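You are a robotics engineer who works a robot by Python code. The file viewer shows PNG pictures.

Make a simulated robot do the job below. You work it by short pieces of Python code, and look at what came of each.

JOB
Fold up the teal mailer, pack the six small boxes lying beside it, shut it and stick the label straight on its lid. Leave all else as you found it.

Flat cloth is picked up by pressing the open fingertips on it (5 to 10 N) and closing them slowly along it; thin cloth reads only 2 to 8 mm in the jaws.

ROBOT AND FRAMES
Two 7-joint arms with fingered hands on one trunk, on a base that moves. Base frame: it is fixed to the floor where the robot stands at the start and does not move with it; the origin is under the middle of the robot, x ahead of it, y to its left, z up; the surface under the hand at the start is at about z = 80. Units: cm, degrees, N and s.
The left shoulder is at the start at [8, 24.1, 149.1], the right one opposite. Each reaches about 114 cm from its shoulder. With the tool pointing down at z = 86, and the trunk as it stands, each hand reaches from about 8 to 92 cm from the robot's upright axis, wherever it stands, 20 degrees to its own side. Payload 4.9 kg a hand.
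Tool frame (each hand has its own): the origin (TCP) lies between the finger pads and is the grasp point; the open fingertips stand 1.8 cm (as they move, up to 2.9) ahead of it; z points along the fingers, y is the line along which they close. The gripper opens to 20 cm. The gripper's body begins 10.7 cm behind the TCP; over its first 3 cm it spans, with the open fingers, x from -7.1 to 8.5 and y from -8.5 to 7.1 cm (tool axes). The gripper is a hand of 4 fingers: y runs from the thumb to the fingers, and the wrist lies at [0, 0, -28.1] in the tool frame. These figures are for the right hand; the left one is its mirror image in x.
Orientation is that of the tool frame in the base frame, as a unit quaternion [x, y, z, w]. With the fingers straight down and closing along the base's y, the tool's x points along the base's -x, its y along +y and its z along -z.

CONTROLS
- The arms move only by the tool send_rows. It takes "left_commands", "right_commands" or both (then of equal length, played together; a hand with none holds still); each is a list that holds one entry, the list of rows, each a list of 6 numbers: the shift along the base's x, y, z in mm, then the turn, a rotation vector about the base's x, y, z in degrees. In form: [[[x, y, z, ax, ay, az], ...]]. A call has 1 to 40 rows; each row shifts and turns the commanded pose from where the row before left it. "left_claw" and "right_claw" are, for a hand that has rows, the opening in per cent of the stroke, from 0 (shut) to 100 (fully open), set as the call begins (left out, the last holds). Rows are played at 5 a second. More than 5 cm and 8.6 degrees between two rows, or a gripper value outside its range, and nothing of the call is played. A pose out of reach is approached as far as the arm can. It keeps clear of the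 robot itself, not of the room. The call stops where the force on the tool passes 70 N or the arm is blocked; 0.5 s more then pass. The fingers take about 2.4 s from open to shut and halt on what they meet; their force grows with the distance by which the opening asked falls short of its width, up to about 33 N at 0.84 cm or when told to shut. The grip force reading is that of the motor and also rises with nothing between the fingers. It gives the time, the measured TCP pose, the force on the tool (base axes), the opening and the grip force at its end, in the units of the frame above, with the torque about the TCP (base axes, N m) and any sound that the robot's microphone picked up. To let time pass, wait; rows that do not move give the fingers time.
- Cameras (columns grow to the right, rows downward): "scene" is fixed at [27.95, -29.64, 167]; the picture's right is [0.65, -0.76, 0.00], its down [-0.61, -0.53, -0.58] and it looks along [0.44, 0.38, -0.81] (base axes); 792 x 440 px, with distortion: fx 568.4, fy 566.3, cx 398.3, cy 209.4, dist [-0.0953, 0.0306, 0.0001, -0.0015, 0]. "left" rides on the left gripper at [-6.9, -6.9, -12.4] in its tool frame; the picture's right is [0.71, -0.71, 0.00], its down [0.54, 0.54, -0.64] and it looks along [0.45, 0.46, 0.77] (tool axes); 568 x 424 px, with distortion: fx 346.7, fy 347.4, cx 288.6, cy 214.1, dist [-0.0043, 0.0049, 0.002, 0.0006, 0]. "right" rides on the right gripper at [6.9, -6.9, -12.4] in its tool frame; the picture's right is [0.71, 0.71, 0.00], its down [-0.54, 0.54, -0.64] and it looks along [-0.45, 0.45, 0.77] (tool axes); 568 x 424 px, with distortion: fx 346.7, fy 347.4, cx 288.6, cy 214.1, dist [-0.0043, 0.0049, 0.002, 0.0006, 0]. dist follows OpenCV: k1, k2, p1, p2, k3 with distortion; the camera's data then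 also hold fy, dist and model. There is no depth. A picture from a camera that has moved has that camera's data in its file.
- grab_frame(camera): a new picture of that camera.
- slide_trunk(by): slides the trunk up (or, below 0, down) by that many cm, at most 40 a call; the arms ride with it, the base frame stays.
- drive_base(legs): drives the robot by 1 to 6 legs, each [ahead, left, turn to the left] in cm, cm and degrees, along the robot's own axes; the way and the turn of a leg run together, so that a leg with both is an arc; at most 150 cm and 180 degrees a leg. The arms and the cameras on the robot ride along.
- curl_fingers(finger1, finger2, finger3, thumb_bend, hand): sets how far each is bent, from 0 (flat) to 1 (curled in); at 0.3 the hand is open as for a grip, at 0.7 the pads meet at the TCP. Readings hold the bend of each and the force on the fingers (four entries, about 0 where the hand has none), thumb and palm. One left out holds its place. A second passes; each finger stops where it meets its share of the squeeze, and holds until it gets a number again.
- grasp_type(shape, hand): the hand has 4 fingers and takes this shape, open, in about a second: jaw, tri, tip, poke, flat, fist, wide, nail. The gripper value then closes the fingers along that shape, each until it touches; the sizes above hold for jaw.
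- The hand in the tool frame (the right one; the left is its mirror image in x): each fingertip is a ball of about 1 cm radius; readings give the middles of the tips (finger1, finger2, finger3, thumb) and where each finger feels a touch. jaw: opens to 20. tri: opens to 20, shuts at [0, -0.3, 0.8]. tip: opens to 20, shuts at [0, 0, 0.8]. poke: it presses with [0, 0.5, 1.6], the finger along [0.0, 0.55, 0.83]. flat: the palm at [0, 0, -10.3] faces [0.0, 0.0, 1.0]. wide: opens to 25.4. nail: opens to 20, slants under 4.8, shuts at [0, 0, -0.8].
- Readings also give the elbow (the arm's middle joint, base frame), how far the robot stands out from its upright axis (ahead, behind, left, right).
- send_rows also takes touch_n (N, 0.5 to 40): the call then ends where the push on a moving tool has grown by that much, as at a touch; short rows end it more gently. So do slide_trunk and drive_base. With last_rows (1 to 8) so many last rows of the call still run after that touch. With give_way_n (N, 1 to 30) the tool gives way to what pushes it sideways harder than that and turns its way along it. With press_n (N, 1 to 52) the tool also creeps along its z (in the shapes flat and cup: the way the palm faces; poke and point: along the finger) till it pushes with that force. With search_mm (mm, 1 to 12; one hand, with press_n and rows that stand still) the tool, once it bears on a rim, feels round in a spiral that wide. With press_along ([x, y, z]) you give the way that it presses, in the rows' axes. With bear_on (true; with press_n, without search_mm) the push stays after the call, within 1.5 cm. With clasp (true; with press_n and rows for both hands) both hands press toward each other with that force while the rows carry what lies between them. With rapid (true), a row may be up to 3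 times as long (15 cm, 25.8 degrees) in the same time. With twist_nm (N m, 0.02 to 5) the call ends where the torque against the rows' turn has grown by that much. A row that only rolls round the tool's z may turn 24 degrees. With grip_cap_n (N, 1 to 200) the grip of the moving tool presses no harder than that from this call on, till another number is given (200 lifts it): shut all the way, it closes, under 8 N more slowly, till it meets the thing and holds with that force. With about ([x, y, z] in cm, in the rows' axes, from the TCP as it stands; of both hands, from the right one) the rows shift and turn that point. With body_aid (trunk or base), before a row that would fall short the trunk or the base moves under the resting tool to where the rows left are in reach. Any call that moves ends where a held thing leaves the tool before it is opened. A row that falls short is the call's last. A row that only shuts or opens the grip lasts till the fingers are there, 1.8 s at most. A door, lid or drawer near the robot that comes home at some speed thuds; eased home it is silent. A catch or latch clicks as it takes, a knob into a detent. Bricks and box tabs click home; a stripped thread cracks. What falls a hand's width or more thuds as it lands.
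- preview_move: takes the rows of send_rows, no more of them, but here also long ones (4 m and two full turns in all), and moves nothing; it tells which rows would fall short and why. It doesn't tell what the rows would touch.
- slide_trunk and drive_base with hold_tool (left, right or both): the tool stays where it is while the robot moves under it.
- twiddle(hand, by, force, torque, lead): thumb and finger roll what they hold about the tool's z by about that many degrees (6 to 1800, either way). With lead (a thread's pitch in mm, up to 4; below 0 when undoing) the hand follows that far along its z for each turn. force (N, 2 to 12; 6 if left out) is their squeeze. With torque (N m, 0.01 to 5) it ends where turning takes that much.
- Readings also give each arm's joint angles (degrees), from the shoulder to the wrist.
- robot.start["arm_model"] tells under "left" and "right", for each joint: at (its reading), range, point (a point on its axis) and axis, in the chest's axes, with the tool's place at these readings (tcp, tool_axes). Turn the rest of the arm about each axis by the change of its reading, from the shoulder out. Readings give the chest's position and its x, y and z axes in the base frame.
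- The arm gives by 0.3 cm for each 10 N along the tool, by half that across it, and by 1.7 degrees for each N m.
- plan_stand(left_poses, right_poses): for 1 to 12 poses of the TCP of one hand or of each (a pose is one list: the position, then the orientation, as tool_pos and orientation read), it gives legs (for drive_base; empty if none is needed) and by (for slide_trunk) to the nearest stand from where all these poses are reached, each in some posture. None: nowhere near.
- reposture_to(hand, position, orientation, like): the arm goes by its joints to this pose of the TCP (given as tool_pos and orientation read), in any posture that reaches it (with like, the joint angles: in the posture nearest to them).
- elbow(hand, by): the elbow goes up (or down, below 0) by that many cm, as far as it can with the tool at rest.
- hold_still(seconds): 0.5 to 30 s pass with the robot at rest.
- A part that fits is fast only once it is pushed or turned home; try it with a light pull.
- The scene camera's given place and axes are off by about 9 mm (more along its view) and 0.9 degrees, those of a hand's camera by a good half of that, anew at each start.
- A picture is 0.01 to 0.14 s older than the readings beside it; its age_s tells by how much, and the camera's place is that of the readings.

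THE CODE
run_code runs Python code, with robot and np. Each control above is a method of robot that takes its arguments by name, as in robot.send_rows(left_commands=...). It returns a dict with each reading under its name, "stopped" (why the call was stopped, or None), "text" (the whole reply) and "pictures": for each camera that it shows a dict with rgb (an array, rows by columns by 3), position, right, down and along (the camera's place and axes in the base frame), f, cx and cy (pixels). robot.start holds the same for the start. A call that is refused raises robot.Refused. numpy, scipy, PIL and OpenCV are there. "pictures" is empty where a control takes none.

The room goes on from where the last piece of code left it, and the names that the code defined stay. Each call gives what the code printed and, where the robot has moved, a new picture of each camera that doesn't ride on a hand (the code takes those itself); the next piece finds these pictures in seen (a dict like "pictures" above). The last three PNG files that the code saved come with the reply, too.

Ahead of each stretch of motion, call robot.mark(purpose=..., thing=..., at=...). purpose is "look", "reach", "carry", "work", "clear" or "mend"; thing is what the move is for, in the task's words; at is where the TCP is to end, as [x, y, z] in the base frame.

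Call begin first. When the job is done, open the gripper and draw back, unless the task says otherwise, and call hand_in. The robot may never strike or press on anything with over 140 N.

Request:
begin()

```text
The code runs in /workdir/runs/start0.
clock: 0.0
left_tool_pos: [49.32, 54.91, 99.47]
left_orientation: [0.0, 1.0, -0.001, -0.001]
left_wrist_force: [-0.2, 0.6, -0.4]
left_wrist_torque: [-0.01, -0.03, -0.02]
left_grip_width: 19.98
left_grasp_force: 0.0
left_shape: jaw
left_bend: [0.3, 0.3, 0.3, 0.3]
left_finger forces: [0.0, 0.0, 0.0, 0.0, 0.1, 0.0]
left_fingertips: [[-11.09, 0.03, 0.71], [0.06, 11.03, 0.77], [11.04, -0.03, 0.82], [0.02, -11.11, 0.72]]
left_joint angles: [-83.9, -44.5, 94.6, 111.6, 47.3, -108.3, 96.3]
left_elbow: [8.89, 56.12, 117.45]
right_tool_pos: [58.64, 1.21, 93.79]
right_orientation: [0.0, 1.0, 0.001, -0.001]
right_wrist_force: [0.6, -0.2, 0.3]
right_wrist_torque: [0.01, -0.02, 0.0]
right_grip_width: 20.01
right_grasp_force: 0.1
right_shape: jaw
right_bend: [0.3, 0.3, 0.3, 0.3]
right_finger forces: [0.0, 0.0, 0.1, 0.0, 0.0, 0.0]
right_fingertips: [[10.94, -0.01, 0.82], [-0.01, 10.85, 0.87], [-10.88, -0.08, 0.78], [0.12, -11.06, 0.83]]
right_joint angles: [-44.4, 18.5, 22.4, 98.5, -7.6, -115.3, -70.2]
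right_elbow: [21.7, -12.64, 108.14]
trunk travel left (down, up): [-50.9, 33.1]
robot x, y, heading: [0.06, -0.04, 0.1]
stands out: [70.7, 30.0, 66.9, 34.8]
chest position: [0.47, 0.33, 149.0]
chest axes: [[1.0, 0.0, -0.003], [0.0, 1.0, -0.0025], [0.003, 0.0025, 1.0]]
at 0 s; pictures: scene
```

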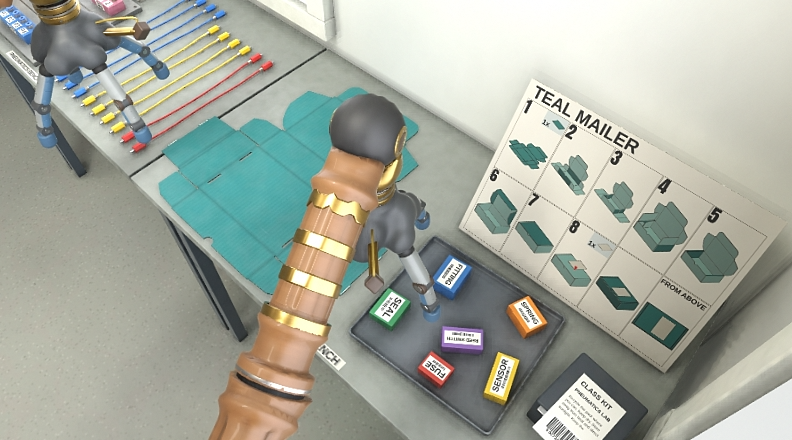

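```python
from PIL import Image
import cv2, json
print(robot.start.keys())
for k,v in robot.start.items():
    if k not in('pictures','text'): print(k, v)
pics={}
for c in ['scene','left','right']:
    r=robot.grab_frame(camera=c)
    p=r['pictures'][c]
    pics[c]=p
    print(c,{k:v for k,v in p.items() if k!='rgb'})
    im=Image.fromarray(p['rgb'])
    im.resize((im.width*2,im.height*2),Image.LANCZOS).save(f'{c}.png')
```

```text
dict_keys(['stopped', 'text', 'clock', 'left_tool_pos', 'left_orientation', 'left_wrist_force', 'left_wrist_torque', 'left_grip_width', 'left_grasp_force', 'left_shape', 'left_bend', 'left_finger forces', 'left_fingertips', 'left_joint angles', 'left_elbow', 'right_tool_pos', 'right_orientation', 'right_wrist_force', 'right_wrist_torque', 'right_grip_width', 'right_grasp_force', 'right_shape', 'right_bend', 'right_finger forces', 'right_fingertips', 'right_joint angles', 'right_elbow', 'trunk travel left (down, up)', 'robot x, y, heading', 'stands out', 'chest position', 'chest axes', 'pictures', 'arm_model'])
stopped None
clock 0.0
left_tool_pos [49.32, 54.91, 99.47]
left_orientation [0.0, 1.0, -0.001, -0.001]
left_wrist_force [-0.2, 0.6, -0.4]
left_wrist_torque [-0.01, -0.03, -0.02]
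left_grip_width 19.98
left_grasp_force 0.0
left_shape jaw
left_bend [0.3, 0.3, 0.3, 0.3]
left_finger forces [0.0, 0.0, 0.0, 0.0, 0.1, 0.0]
left_fingertips [[-11.09, 0.03, 0.71], [0.06, 11.03, 0.77], [11.04, -0.03, 0.82], [0.02, -11.11, 0.72]]
left_joint angles [-83.9, -44.5, 94.6, 111.6, 47.3, -108.3, 96.3]
left_elbow [8.89, 56.12, 117.45]
right_tool_pos [58.64, 1.21, 93.79]
right_orientation [0.0, 1.0, 0.001, -0.001]
right_wrist_force [0.6, -0.2, 0.3]
right_wrist_torque [0.01, -0.02, 0.0]
right_grip_width 20.01
right_grasp_force 0.1
right_shape jaw
right_bend [0.3, 0.3, 0.3, 0.3]
right_finger forces [0.0, 0.0, 0.1, 0.0, 0.0, 0.0]
right_fingertips [[10.94, -0.01, 0.82], [-0.01, 10.85, 0.87], [-10.88, -0.08, 0.78], [0.12, -11.06, 0.83]]
right_joint angles [-44.4, 18.5, 22.4, 98.5, -7.6, -115.3, -70.2]
right_elbow [21.7, -12.64, 108.14]
trunk travel left (down, up) [-50.9, 33.1]
robot x, y, heading [0.06, -0.04, 0.1]
stands out [70.7, 30.0, 66.9, 34.8]
chest position [0.47, 0.33, 149.0]
chest axes [[1.0, 0.0, -0.003], [0.0, 1.0, -0.0025], [0.003, 0.0025, 1.0]]
arm_model {'left': {'at': [-83.89, -44.53, 94.63, 111.61, 47.34, -108.27, 96.33], 'range': [[-107.0, 107.0], [-66.0, 124.0], [-147.0, 147.0], [2.0, 147.0], [-164.0, 164.0], [-115.0, 115.0], [-172.0, 172.0]], 'point': [[7.52, 23.7, 11.13], [7.55, 23.73, 0.1], [6.58, 33.11, -9.45], [8.39, 55.67, -31.47], [22.06, 57.21, -29.92], [48.51, 54.24, -21.0], [48.54, 54.27, -28.0]], 'axis': [[-0.003, -0.0025, 1.0], [-0.9943, -0.1064, -0.0032], [0.0725, -0.6991, 0.7114], [0.158, -0.6962, -0.7003], [-0.9423, 0.1058, -0.3177], [-0.1101, -0.9939, -0.0044], [-0.0049, -0.0039, 1.0]], 'slides': [False, False, False, False, False, False, False], 'tcp': [48.65, 54.35, -49.07], 'tool_axes': [[-1.0, 0.0, -0.0049], [0.0, 1.0, 0.0039], [0.0049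, 0.0039, -1.0]]}, 'right': {'at': [-44.44, 18.45, 22.43, 98.52, -7.62, -115.34, -70.24], 'range': [[-107.0, 107.0], [-66.0, 124.0], [-147.0, 147.0], [2.0, 147.0], [-164.0, 164.0], [-115.0, 115.0], [-172.0, 172.0]], 'point': [[7.52, -24.49, 11.01], [7.55, -24.46, -0.02], [10.62, -21.46, -12.73], [21.48, -13.03, -41.16], [34.18, -7.9, -39.14], [57.99, 0.63, -26.98], [58.03, 0.66, -33.98]], 'axis': [[0.003, 0.0025, -1.0], [0.7001, -0.714, 0.0003], [0.2288, 0.2239, -0.9474], [0.3891, -0.9131, -0.1218], [0.8486, 0.3038, 0.4332], [0.3381, -0.9411, -0.0023], [0.0046, 0.0041, -1.0]], 'slides': [False, False, False, False, False, False, False], 'tcp': [58.12, 0.75, -55.05], 'tool_axes': [[-1.0, 0.0, -0.0046], [-0.0001, 1.0, 0.0041], [0.0046, 0.0041, -1.0]]}}
scene {'position': array([ 27.95, -29.64, 167.  ]), 'right': array([ 0.6526, -0.7577,  0.    ]), 'down': array([-0.6147, -0.5294, -0.5847]), 'along': array([ 0.443 ,  0.3816, -0.8112]), 'f': 568.4, 'cx': 398.3, 'cy': 209.4, 'fy': 566.3, 'dist': array([-0.0953,  0.0306,  0.0001, -0.0015,  0.    ]), 'model': 'radial', 'age_s': 0.131}
left {'position': array([ 56.05,  47.89, 111.82]), 'right': array([-0.7079, -0.7063,  0.0009]), 'down': array([-0.5412,  0.5431,  0.642 ]), 'along': array([-0.4539,  0.454 , -0.7668]), 'f': 346.7, 'cx': 288.6, 'cy': 214.1, 'fy': 347.4, 'dist': array([-0.0043,  0.0049,  0.002 ,  0.0006,  0.    ]), 'model': 'radial', 'age_s': 0.13}
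right {'position': array([ 51.82,  -5.8 , 106.19]), 'right': array([-7.066e-01,  7.076e-01, -1.000e-04]), 'down': array([0.542 , 0.5413, 0.6428]), 'along': array([ 0.4549,  0.4542, -0.766 ]), 'f': 346.7, 'cx': 288.6, 'cy': 214.1, 'fy': 347.4, 'dist': array([-0.0043,  0.0049,  0.002 ,  0.0006,  0.    ]), 'model': 'radial', 'age_s': 0.131}
at 0 s; pictures: scene.png, left.png, right.png
```

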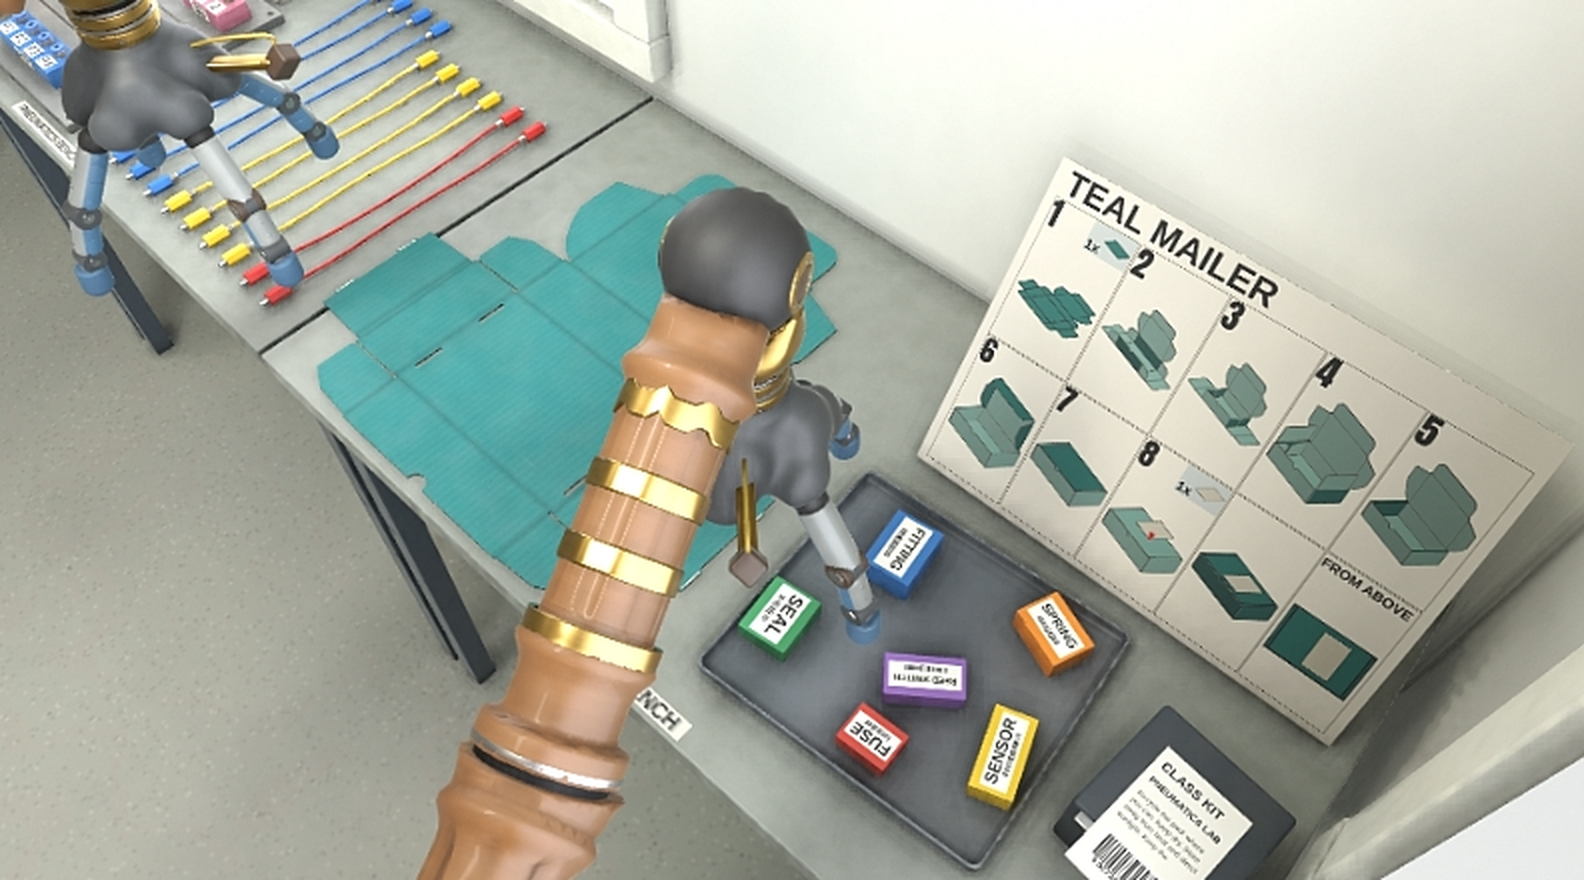

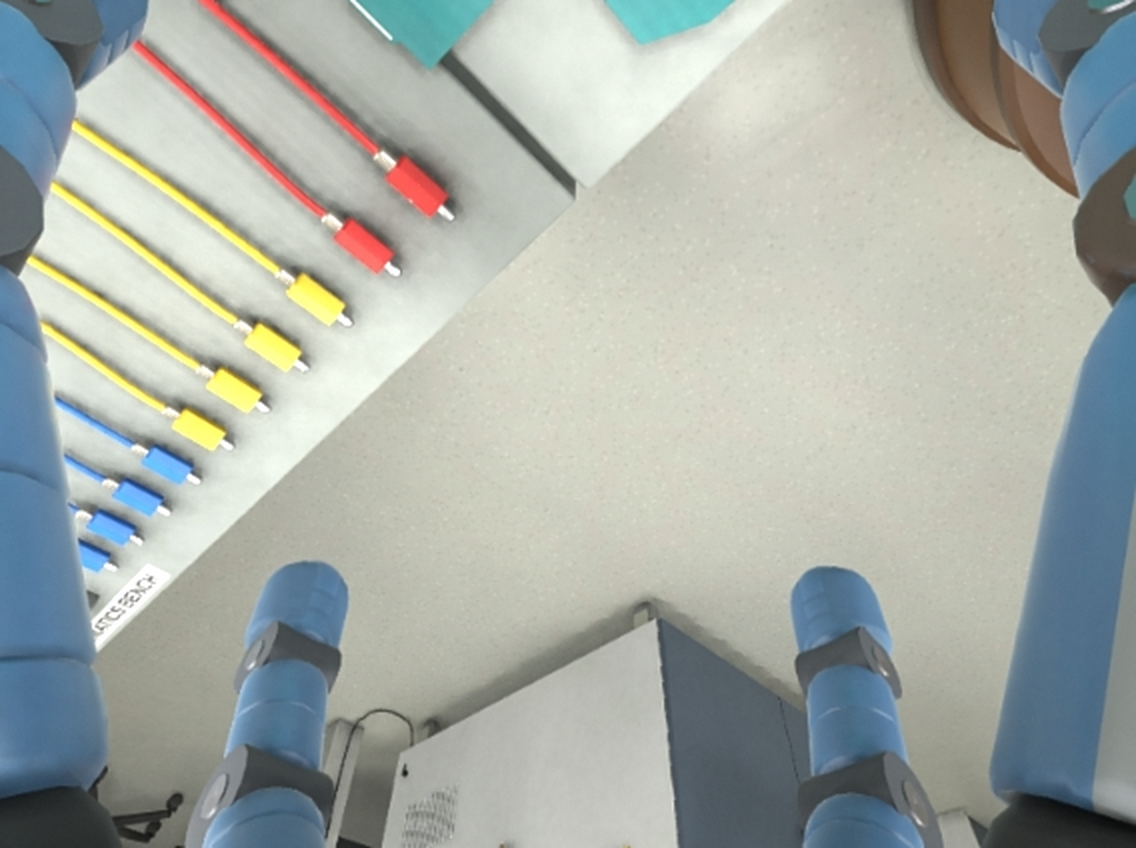

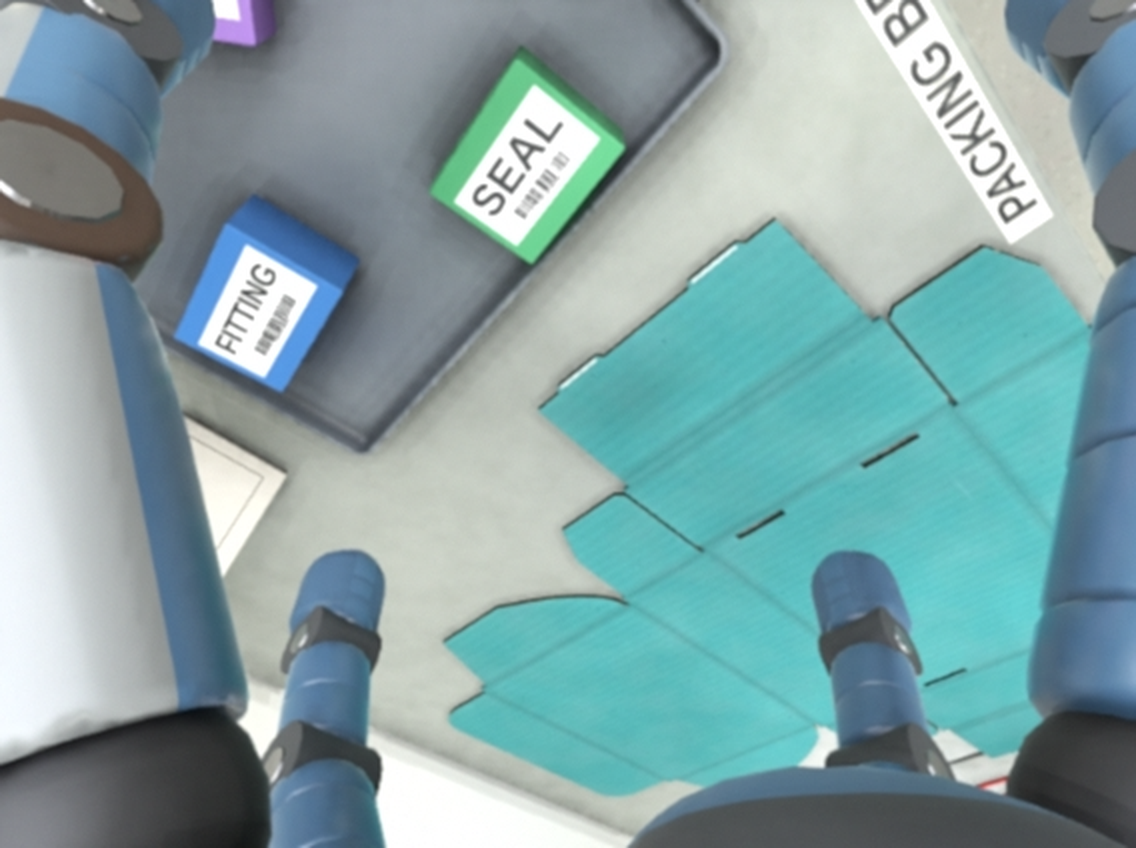

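```python
def K(p): return np.array([[p['f'],0,p['cx']],[0,p.get('fy',p['f']),p['cy']],[0,0,1.]])
def Rm(p): return np.array([p['right'],p['down'],p['along']],float)
def proj(p,P):
    P=np.asarray(P,float).reshape(-1,3)
    c=(P-p['position'])@Rm(p).T
    x=c[:,0]/c[:,2]; y=c[:,1]/c[:,2]
    k1,k2,p1,p2,k3=p['dist']
    r2=x*x+y*y
    rad=1+k1*r2+k2*r2**2+k3*r2**3
    xd=x*rad+2*p1*x*y+p2*(r2+2*x*x); yd=y*rad+p1*(r2+2*y*y)+2*p2*x*y
    uv=np.stack([xd*p['f']+p['cx'],yd*p['fy']+p['cy']],1)
    uv[(c[:,2]<=0.1)|(r2>1.6)]=-1e4
    return uv
def ray(p,uv):
    uv=np.asarray(uv,float).reshape(-1,1,2)
    n=cv2.undistortPoints(uv,K(p),np.array(p['dist'],float)).reshape(-1,2)
    d=np.c_[n,np.ones(len(n))]@Rm(p)
    return d/np.linalg.norm(d,axis=1,keepdims=True)
def back(p,uv,z):
    d=ray(p,uv); t=(z-p['position'][2])/d[:,2]
    return p['position']+d*t[:,None]
def topview(p,x0,x1,y0,y1,z=80,s=12,grid=5):
    # image: up = +x, left = +y
    xs=np.arange(x1,x0,-1/s); ys=np.arange(y1,y0,-1/s)
    X,Y=np.meshgrid(xs,ys,indexing='ij')
    uv=proj(p,np.stack([X,Y,np.full_like(X,z)],-1)).reshape(X.shape+(2,)).astype(np.float32)
    im=cv2.remap(p['rgb'],uv[...,0],uv[...,1],cv2.INTER_CUBIC)
    im=im.copy()
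    if grid:
        ov=im.copy()
        for x in range(int(np.ceil(x0/grid))*grid,int(x1)+1,grid):
            r=int(round((x1-x)*s)); cv2.line(ov,(0,r),(im.shape[1],r),(255,255,0),1); cv2.putText(im,str(x),(2,r-2),0,0.45,(255,0,0),1);cv2.putText(ov,str(x),(2,r-2),0,0.45,(255,0,0),1)
        for y in range(int(np.ceil(y0/grid))*grid,int(y1)+1,grid):
            c=int(round((y1-y)*s)); cv2.line(ov,(c,0),(c,im.shape[0]),(255,255,0),1); cv2.putText(im,str(y),(c+2,12),0,0.45,(255,0,0),1);cv2.putText(ov,str(y),(c+2,12),0,0.45,(255,0,0),1)
        im=cv2.addWeighted(im,0.7,ov,0.3,0)
    return im
def save(im,n): Image.fromarray(im).save(n)
def crop(p,u0,v0,u1,v1,s=4):
    im=p['rgb'] if isinstance(p,dict) else p
    return cv2.resize(im[v0:v1,u0:u1],None,fx=s,fy=s,interpolation=cv2.INTER_CUBIC)
# average several scene frames
fr=[robot.grab_frame(camera='scene')['pictures']['scene']['rgb'].astype(float) for i in range(8)]
S0=dict(pics['scene']); S0['rgb']=np.mean(fr,0).round().astype(np.uint8)
save(topview(S0,35,110,-55,65,s=12),'a.png')
save(topview(pics['right'],35,110,-25,65,s=12),'b.png')
src=np.float32([[531,78],[790,217],[664,372],[459,228]])
dst=np.float32([[0,0],[1600,0],[1600,1050],[0,1050]])
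H=cv2.getPerspectiveTransform(src,dst)
save(cv2.warpPerspective(S0['rgb'],H,(1600,1050),flags=cv2.INTER_CUBIC),'c.png')
```

```text
at 0 s; pictures: a.png, b.png, c.png
```

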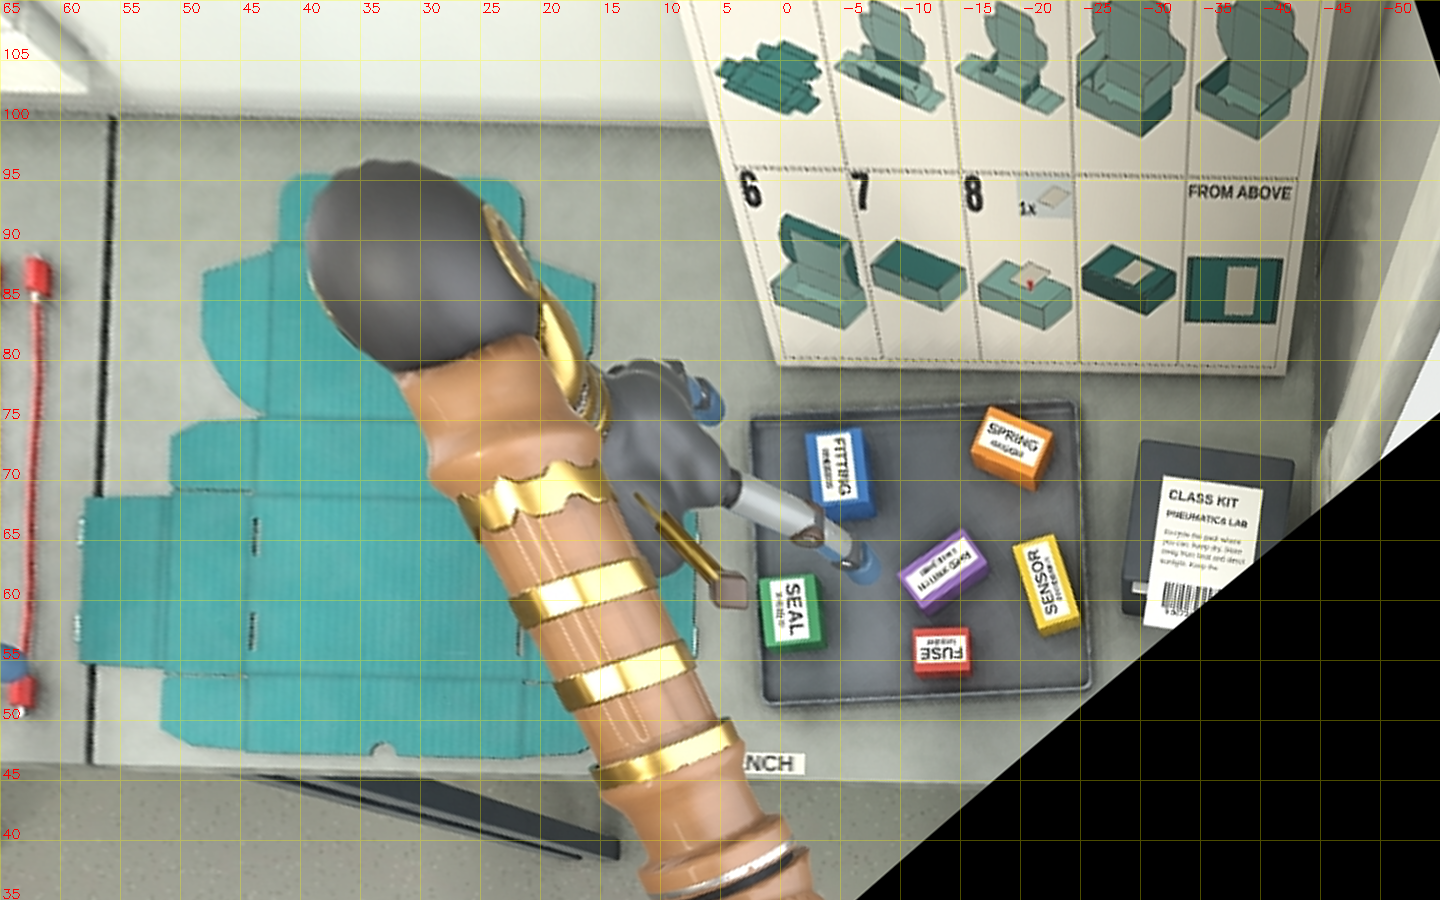

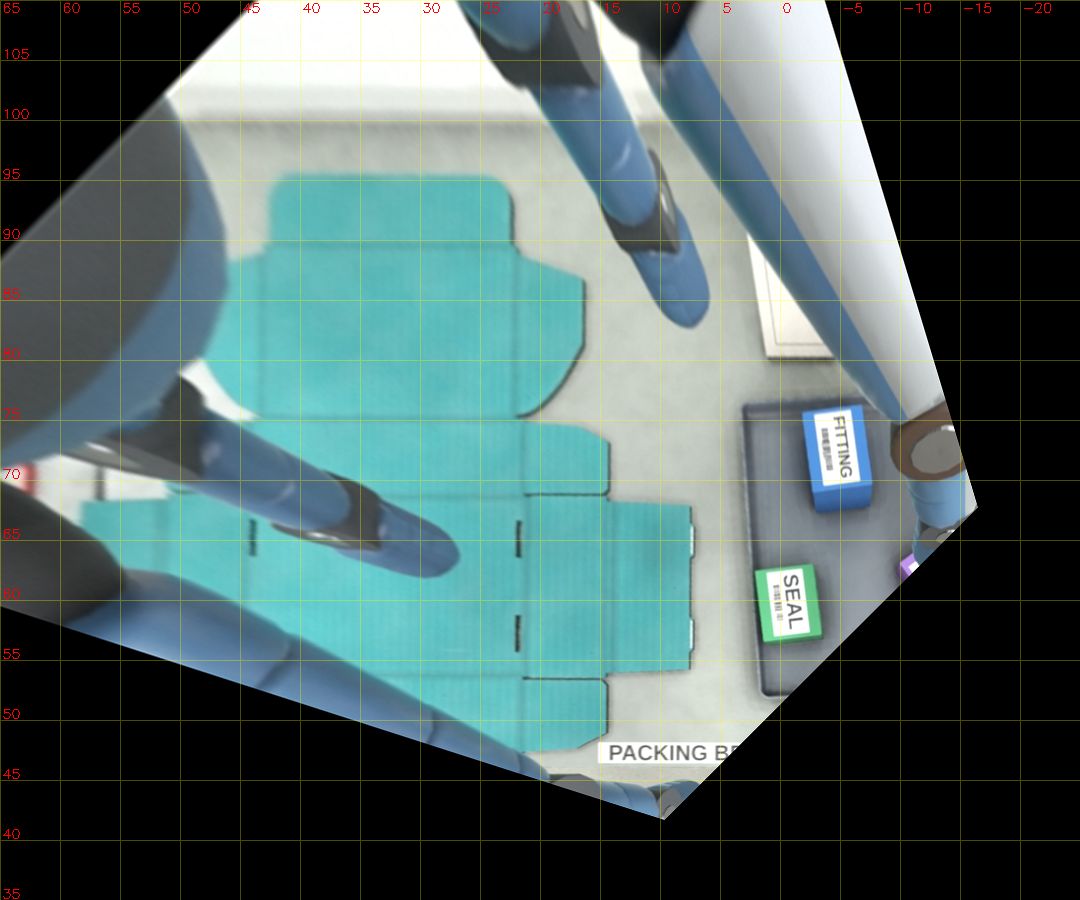

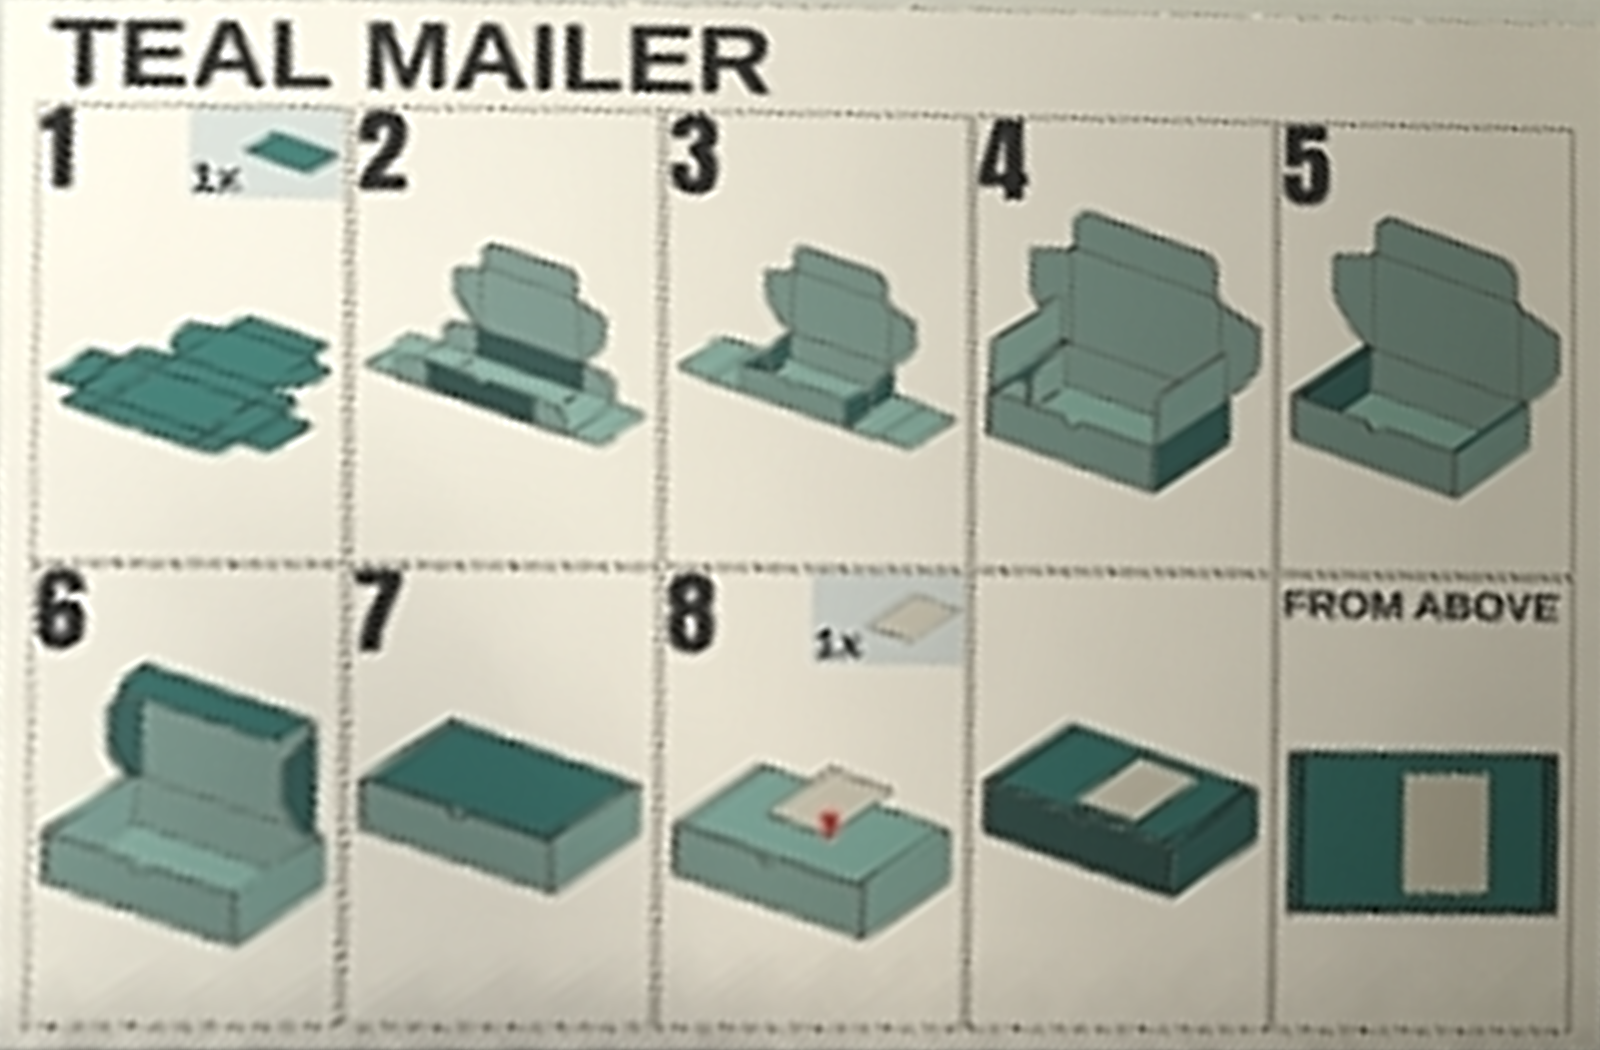

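```python
def avg(c,n=8):
    rs=[robot.grab_frame(camera=c)['pictures'][c] for i in range(n)]
    p=dict(rs[-1]); p['rgb']=np.mean([r['rgb'].astype(float) for r in rs],0).round().astype(np.uint8); return p
R0=avg('right'); L0=avg('left')
save(crop(R0,210,90,560,410,4),'a.png')
save(crop(S0,140,70,430,310,5),'b.png')
a=crop(S0,510,340,670,440,6); b=crop(S0,20,0,180,165,6); c=crop(L0,160,0,400,50,4)
im=np.zeros((990,1920,3),np.uint8); im[:600,:960]=a; im[:990,960:]=b; im[700:900,:960]=c
save(im,'c.png')
```

```text
at 0 s; pictures: a.png, b.png, c.png
```

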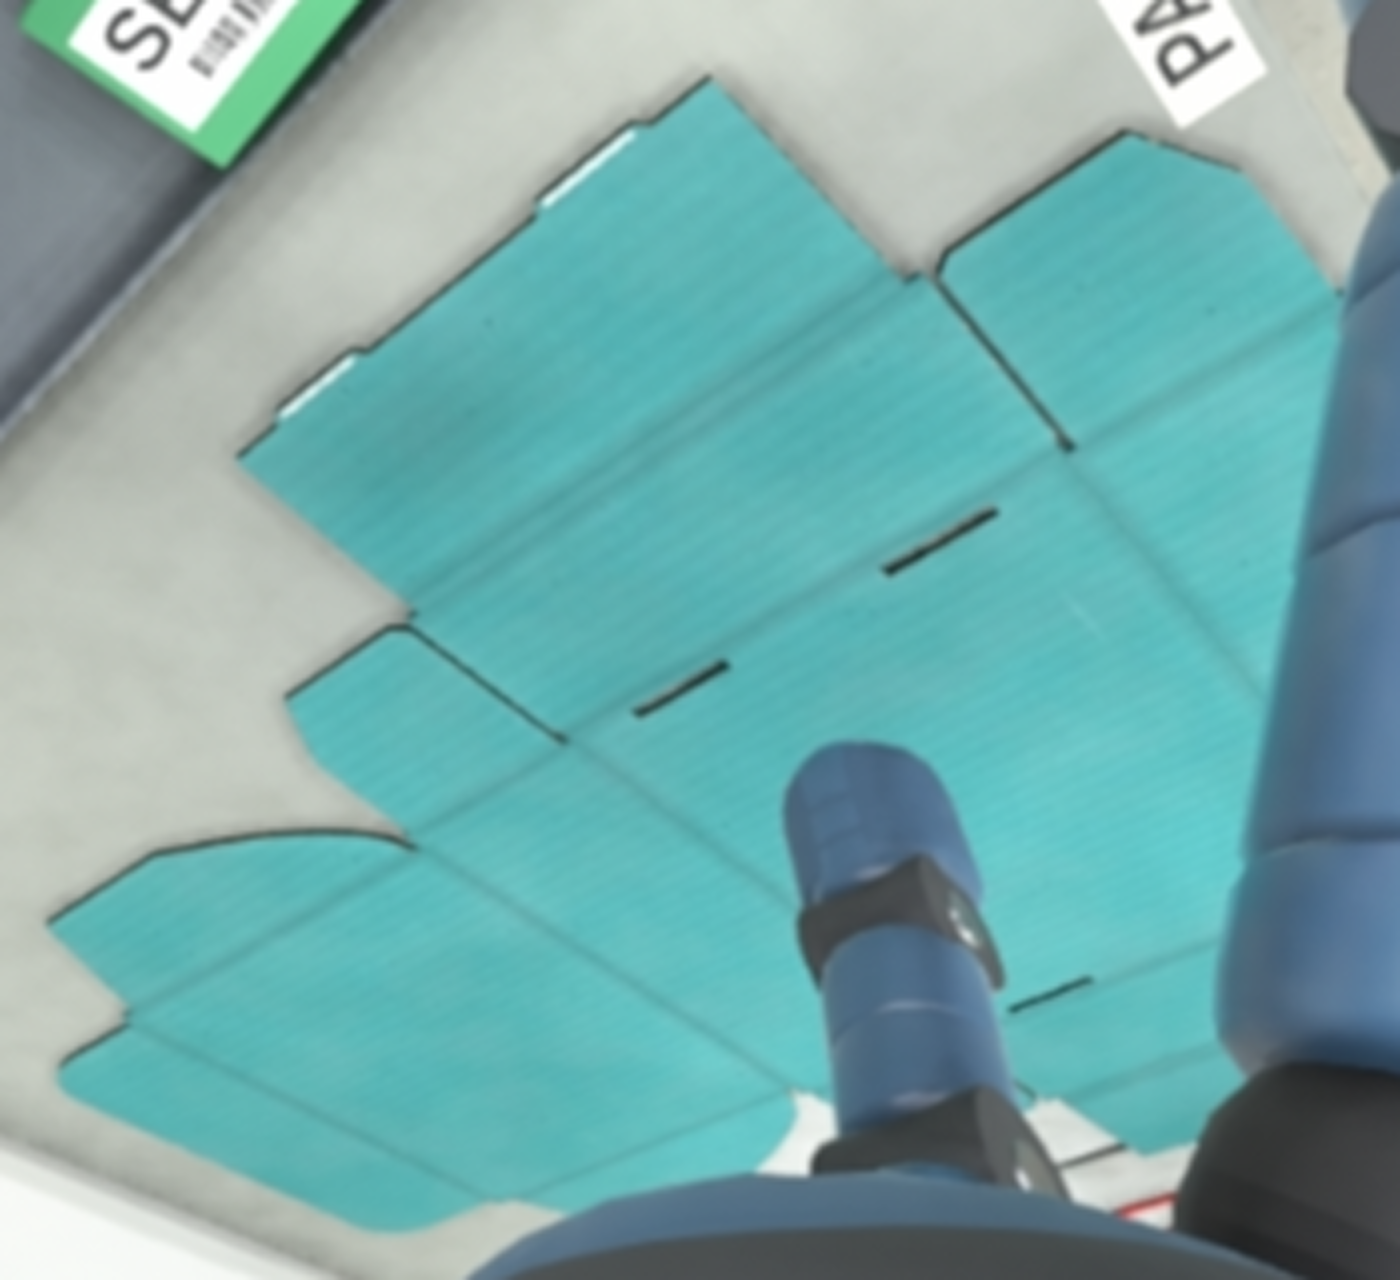

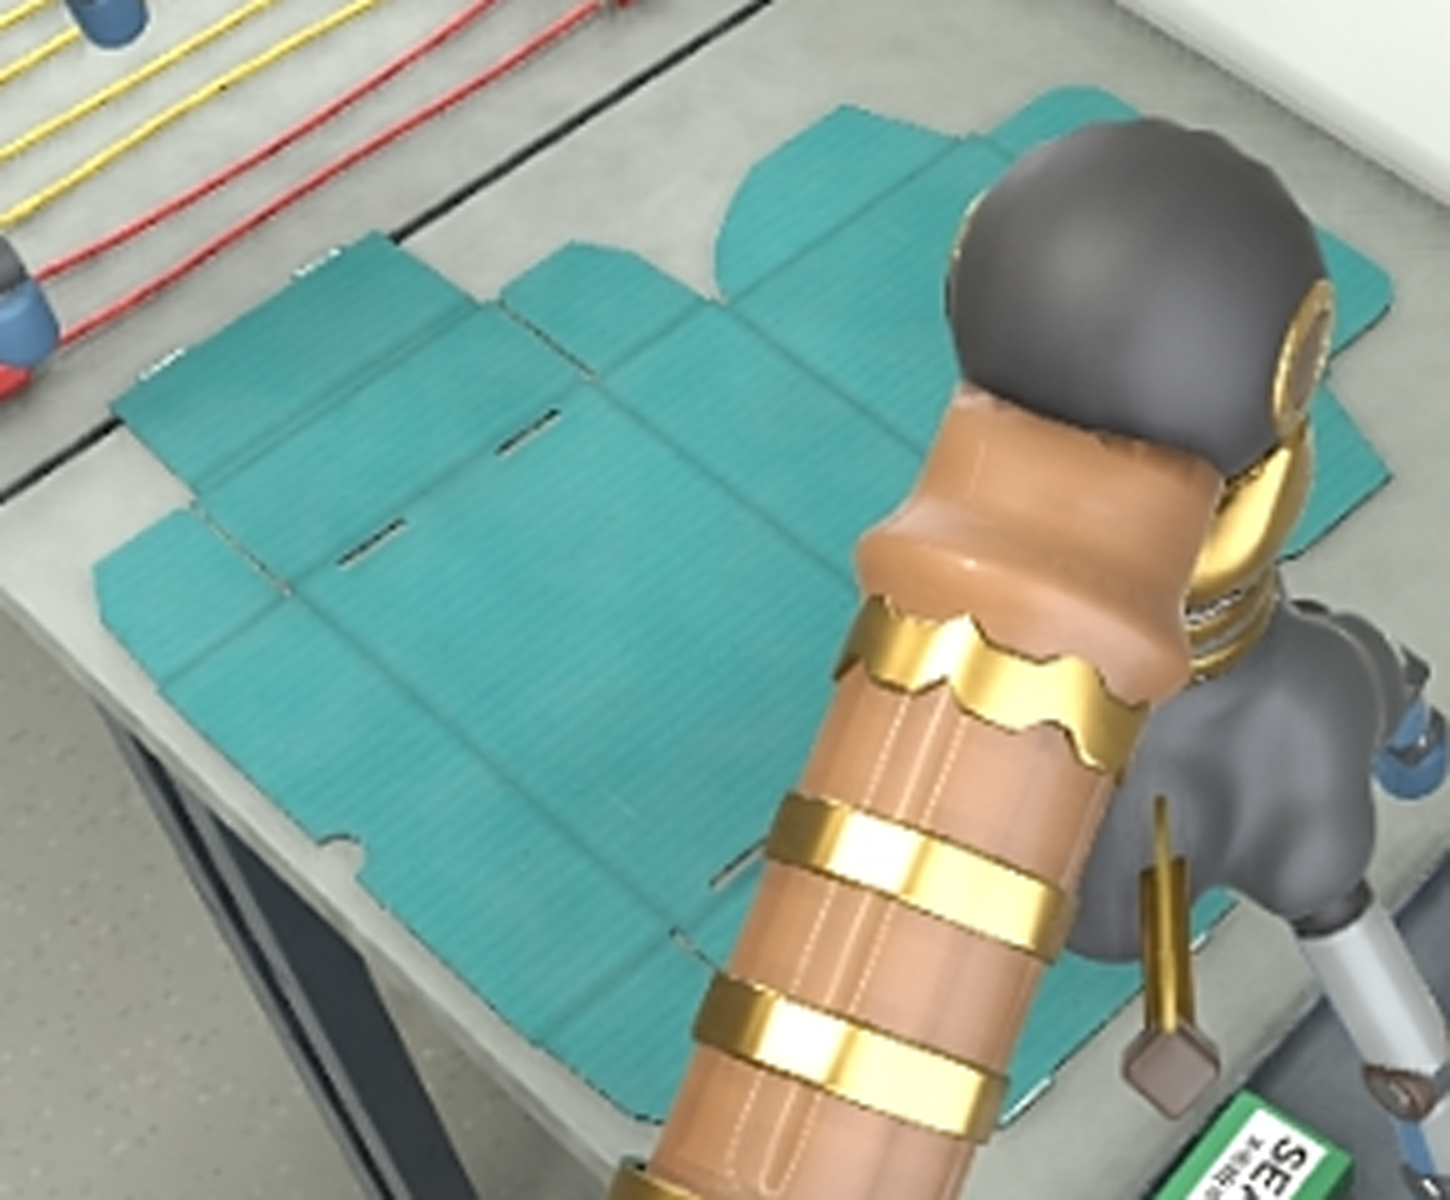

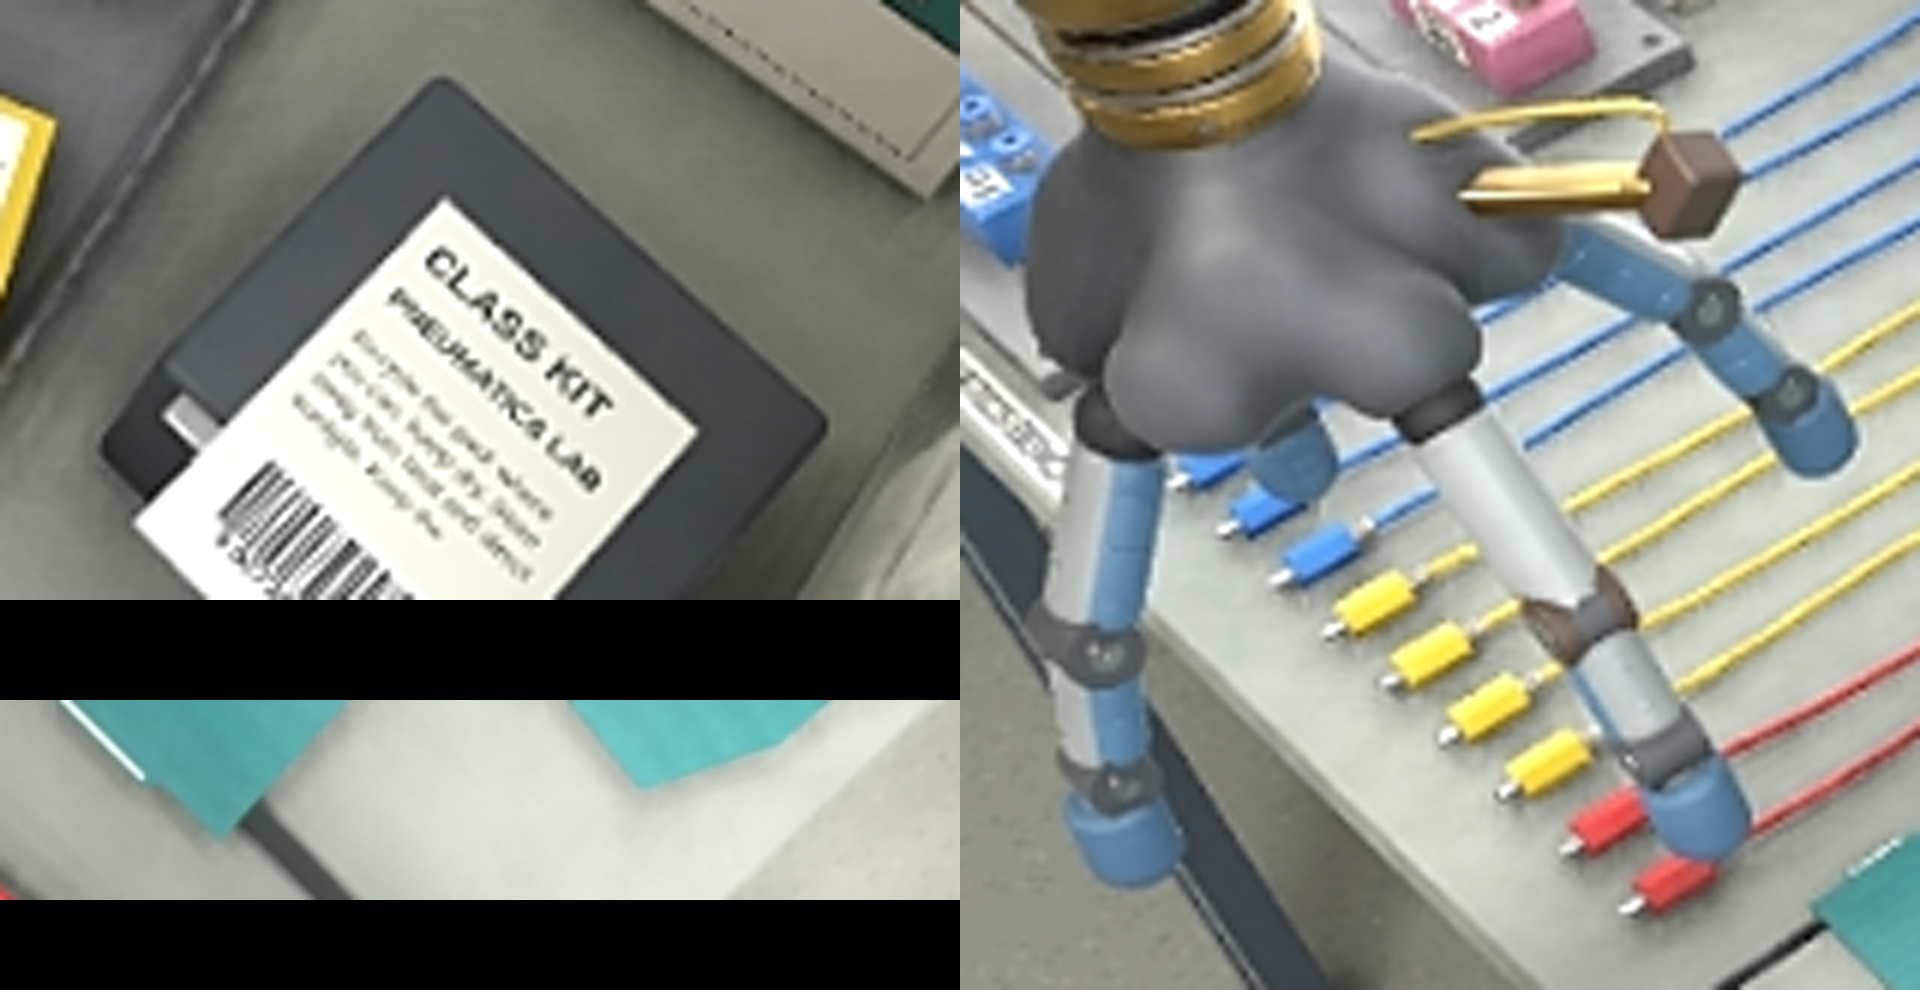

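```python
from scipy.spatial.transform import Rotation as Rot, Slerp
from scipy.optimize import least_squares
np.set_printoptions(precision=2,suppress=True,linewidth=160)
def hitplane(p,uv,p0,n):
    d=ray(p,uv); t=((np.array(p0)-p['position'])@n)/(d@n); return p['position']+d*t[:,None]
T=np.array(robot.start['left_tool_pos'])
c=lambda u,v:((u-960+0.5)/6-0.5+20,(v+0.5)/6-0.5)
print('tips proj',proj(S0,[T+[-11,0,-.8],T+[11,0,-.8],T+[0,-11,-.8],T+[0,11,-.8]]),[c(1125,835),c(1812,432),c(1697,812),c(1293,458)])
print(hitplane(S0,[c(1100,655),c(1118,788),c(1710,310),c(1793,392)],T+[0,-1.1,0],np.array([0,1.,0]))-T)
print(hitplane(S0,[c(1125,835),c(1812,432),c(1118,420)],T,np.array([0,1.,0]))-T)
print(hitplane(S0,[c(1697,812),c(1660,745),c(1585,618),c(1435,412)],T,np.array([1.,0,0]))-T)
save(topview(R0,44,98,4,52,z=80.15,s=26,grid=2),'a.png')
save(topview(S0,44,98,14,62,z=80.15,s=26,grid=2),'b.png')
```

```text
tips proj [[ 56.15 142.96]
 [163.58  74.97]
 [147.26 136.91]
 [ 80.23  80.7 ]] [(47.08333333333333, 138.75), (161.58333333333334, 71.58333333333333), (142.41666666666669, 134.91666666666666), (75.08333333333334, 75.91666666666667)]
[[ -9.85  -1.1    6.98]
 [-11.37  -1.1    3.17]
 [  9.08  -1.1    6.41]
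 [ 10.41  -1.1    2.54]]
[[-11.79   0.     0.9 ]
 [ 10.89   0.     0.08]
 [ -6.13   0.    11.86]]
[[ 0.   -8.98 -1.69]
 [ 0.   -8.76  0.86]
 [ 0.   -7.94  5.18]
 [ 0.   -4.26 10.34]]
at 0 s; pictures: a.png, b.png
```

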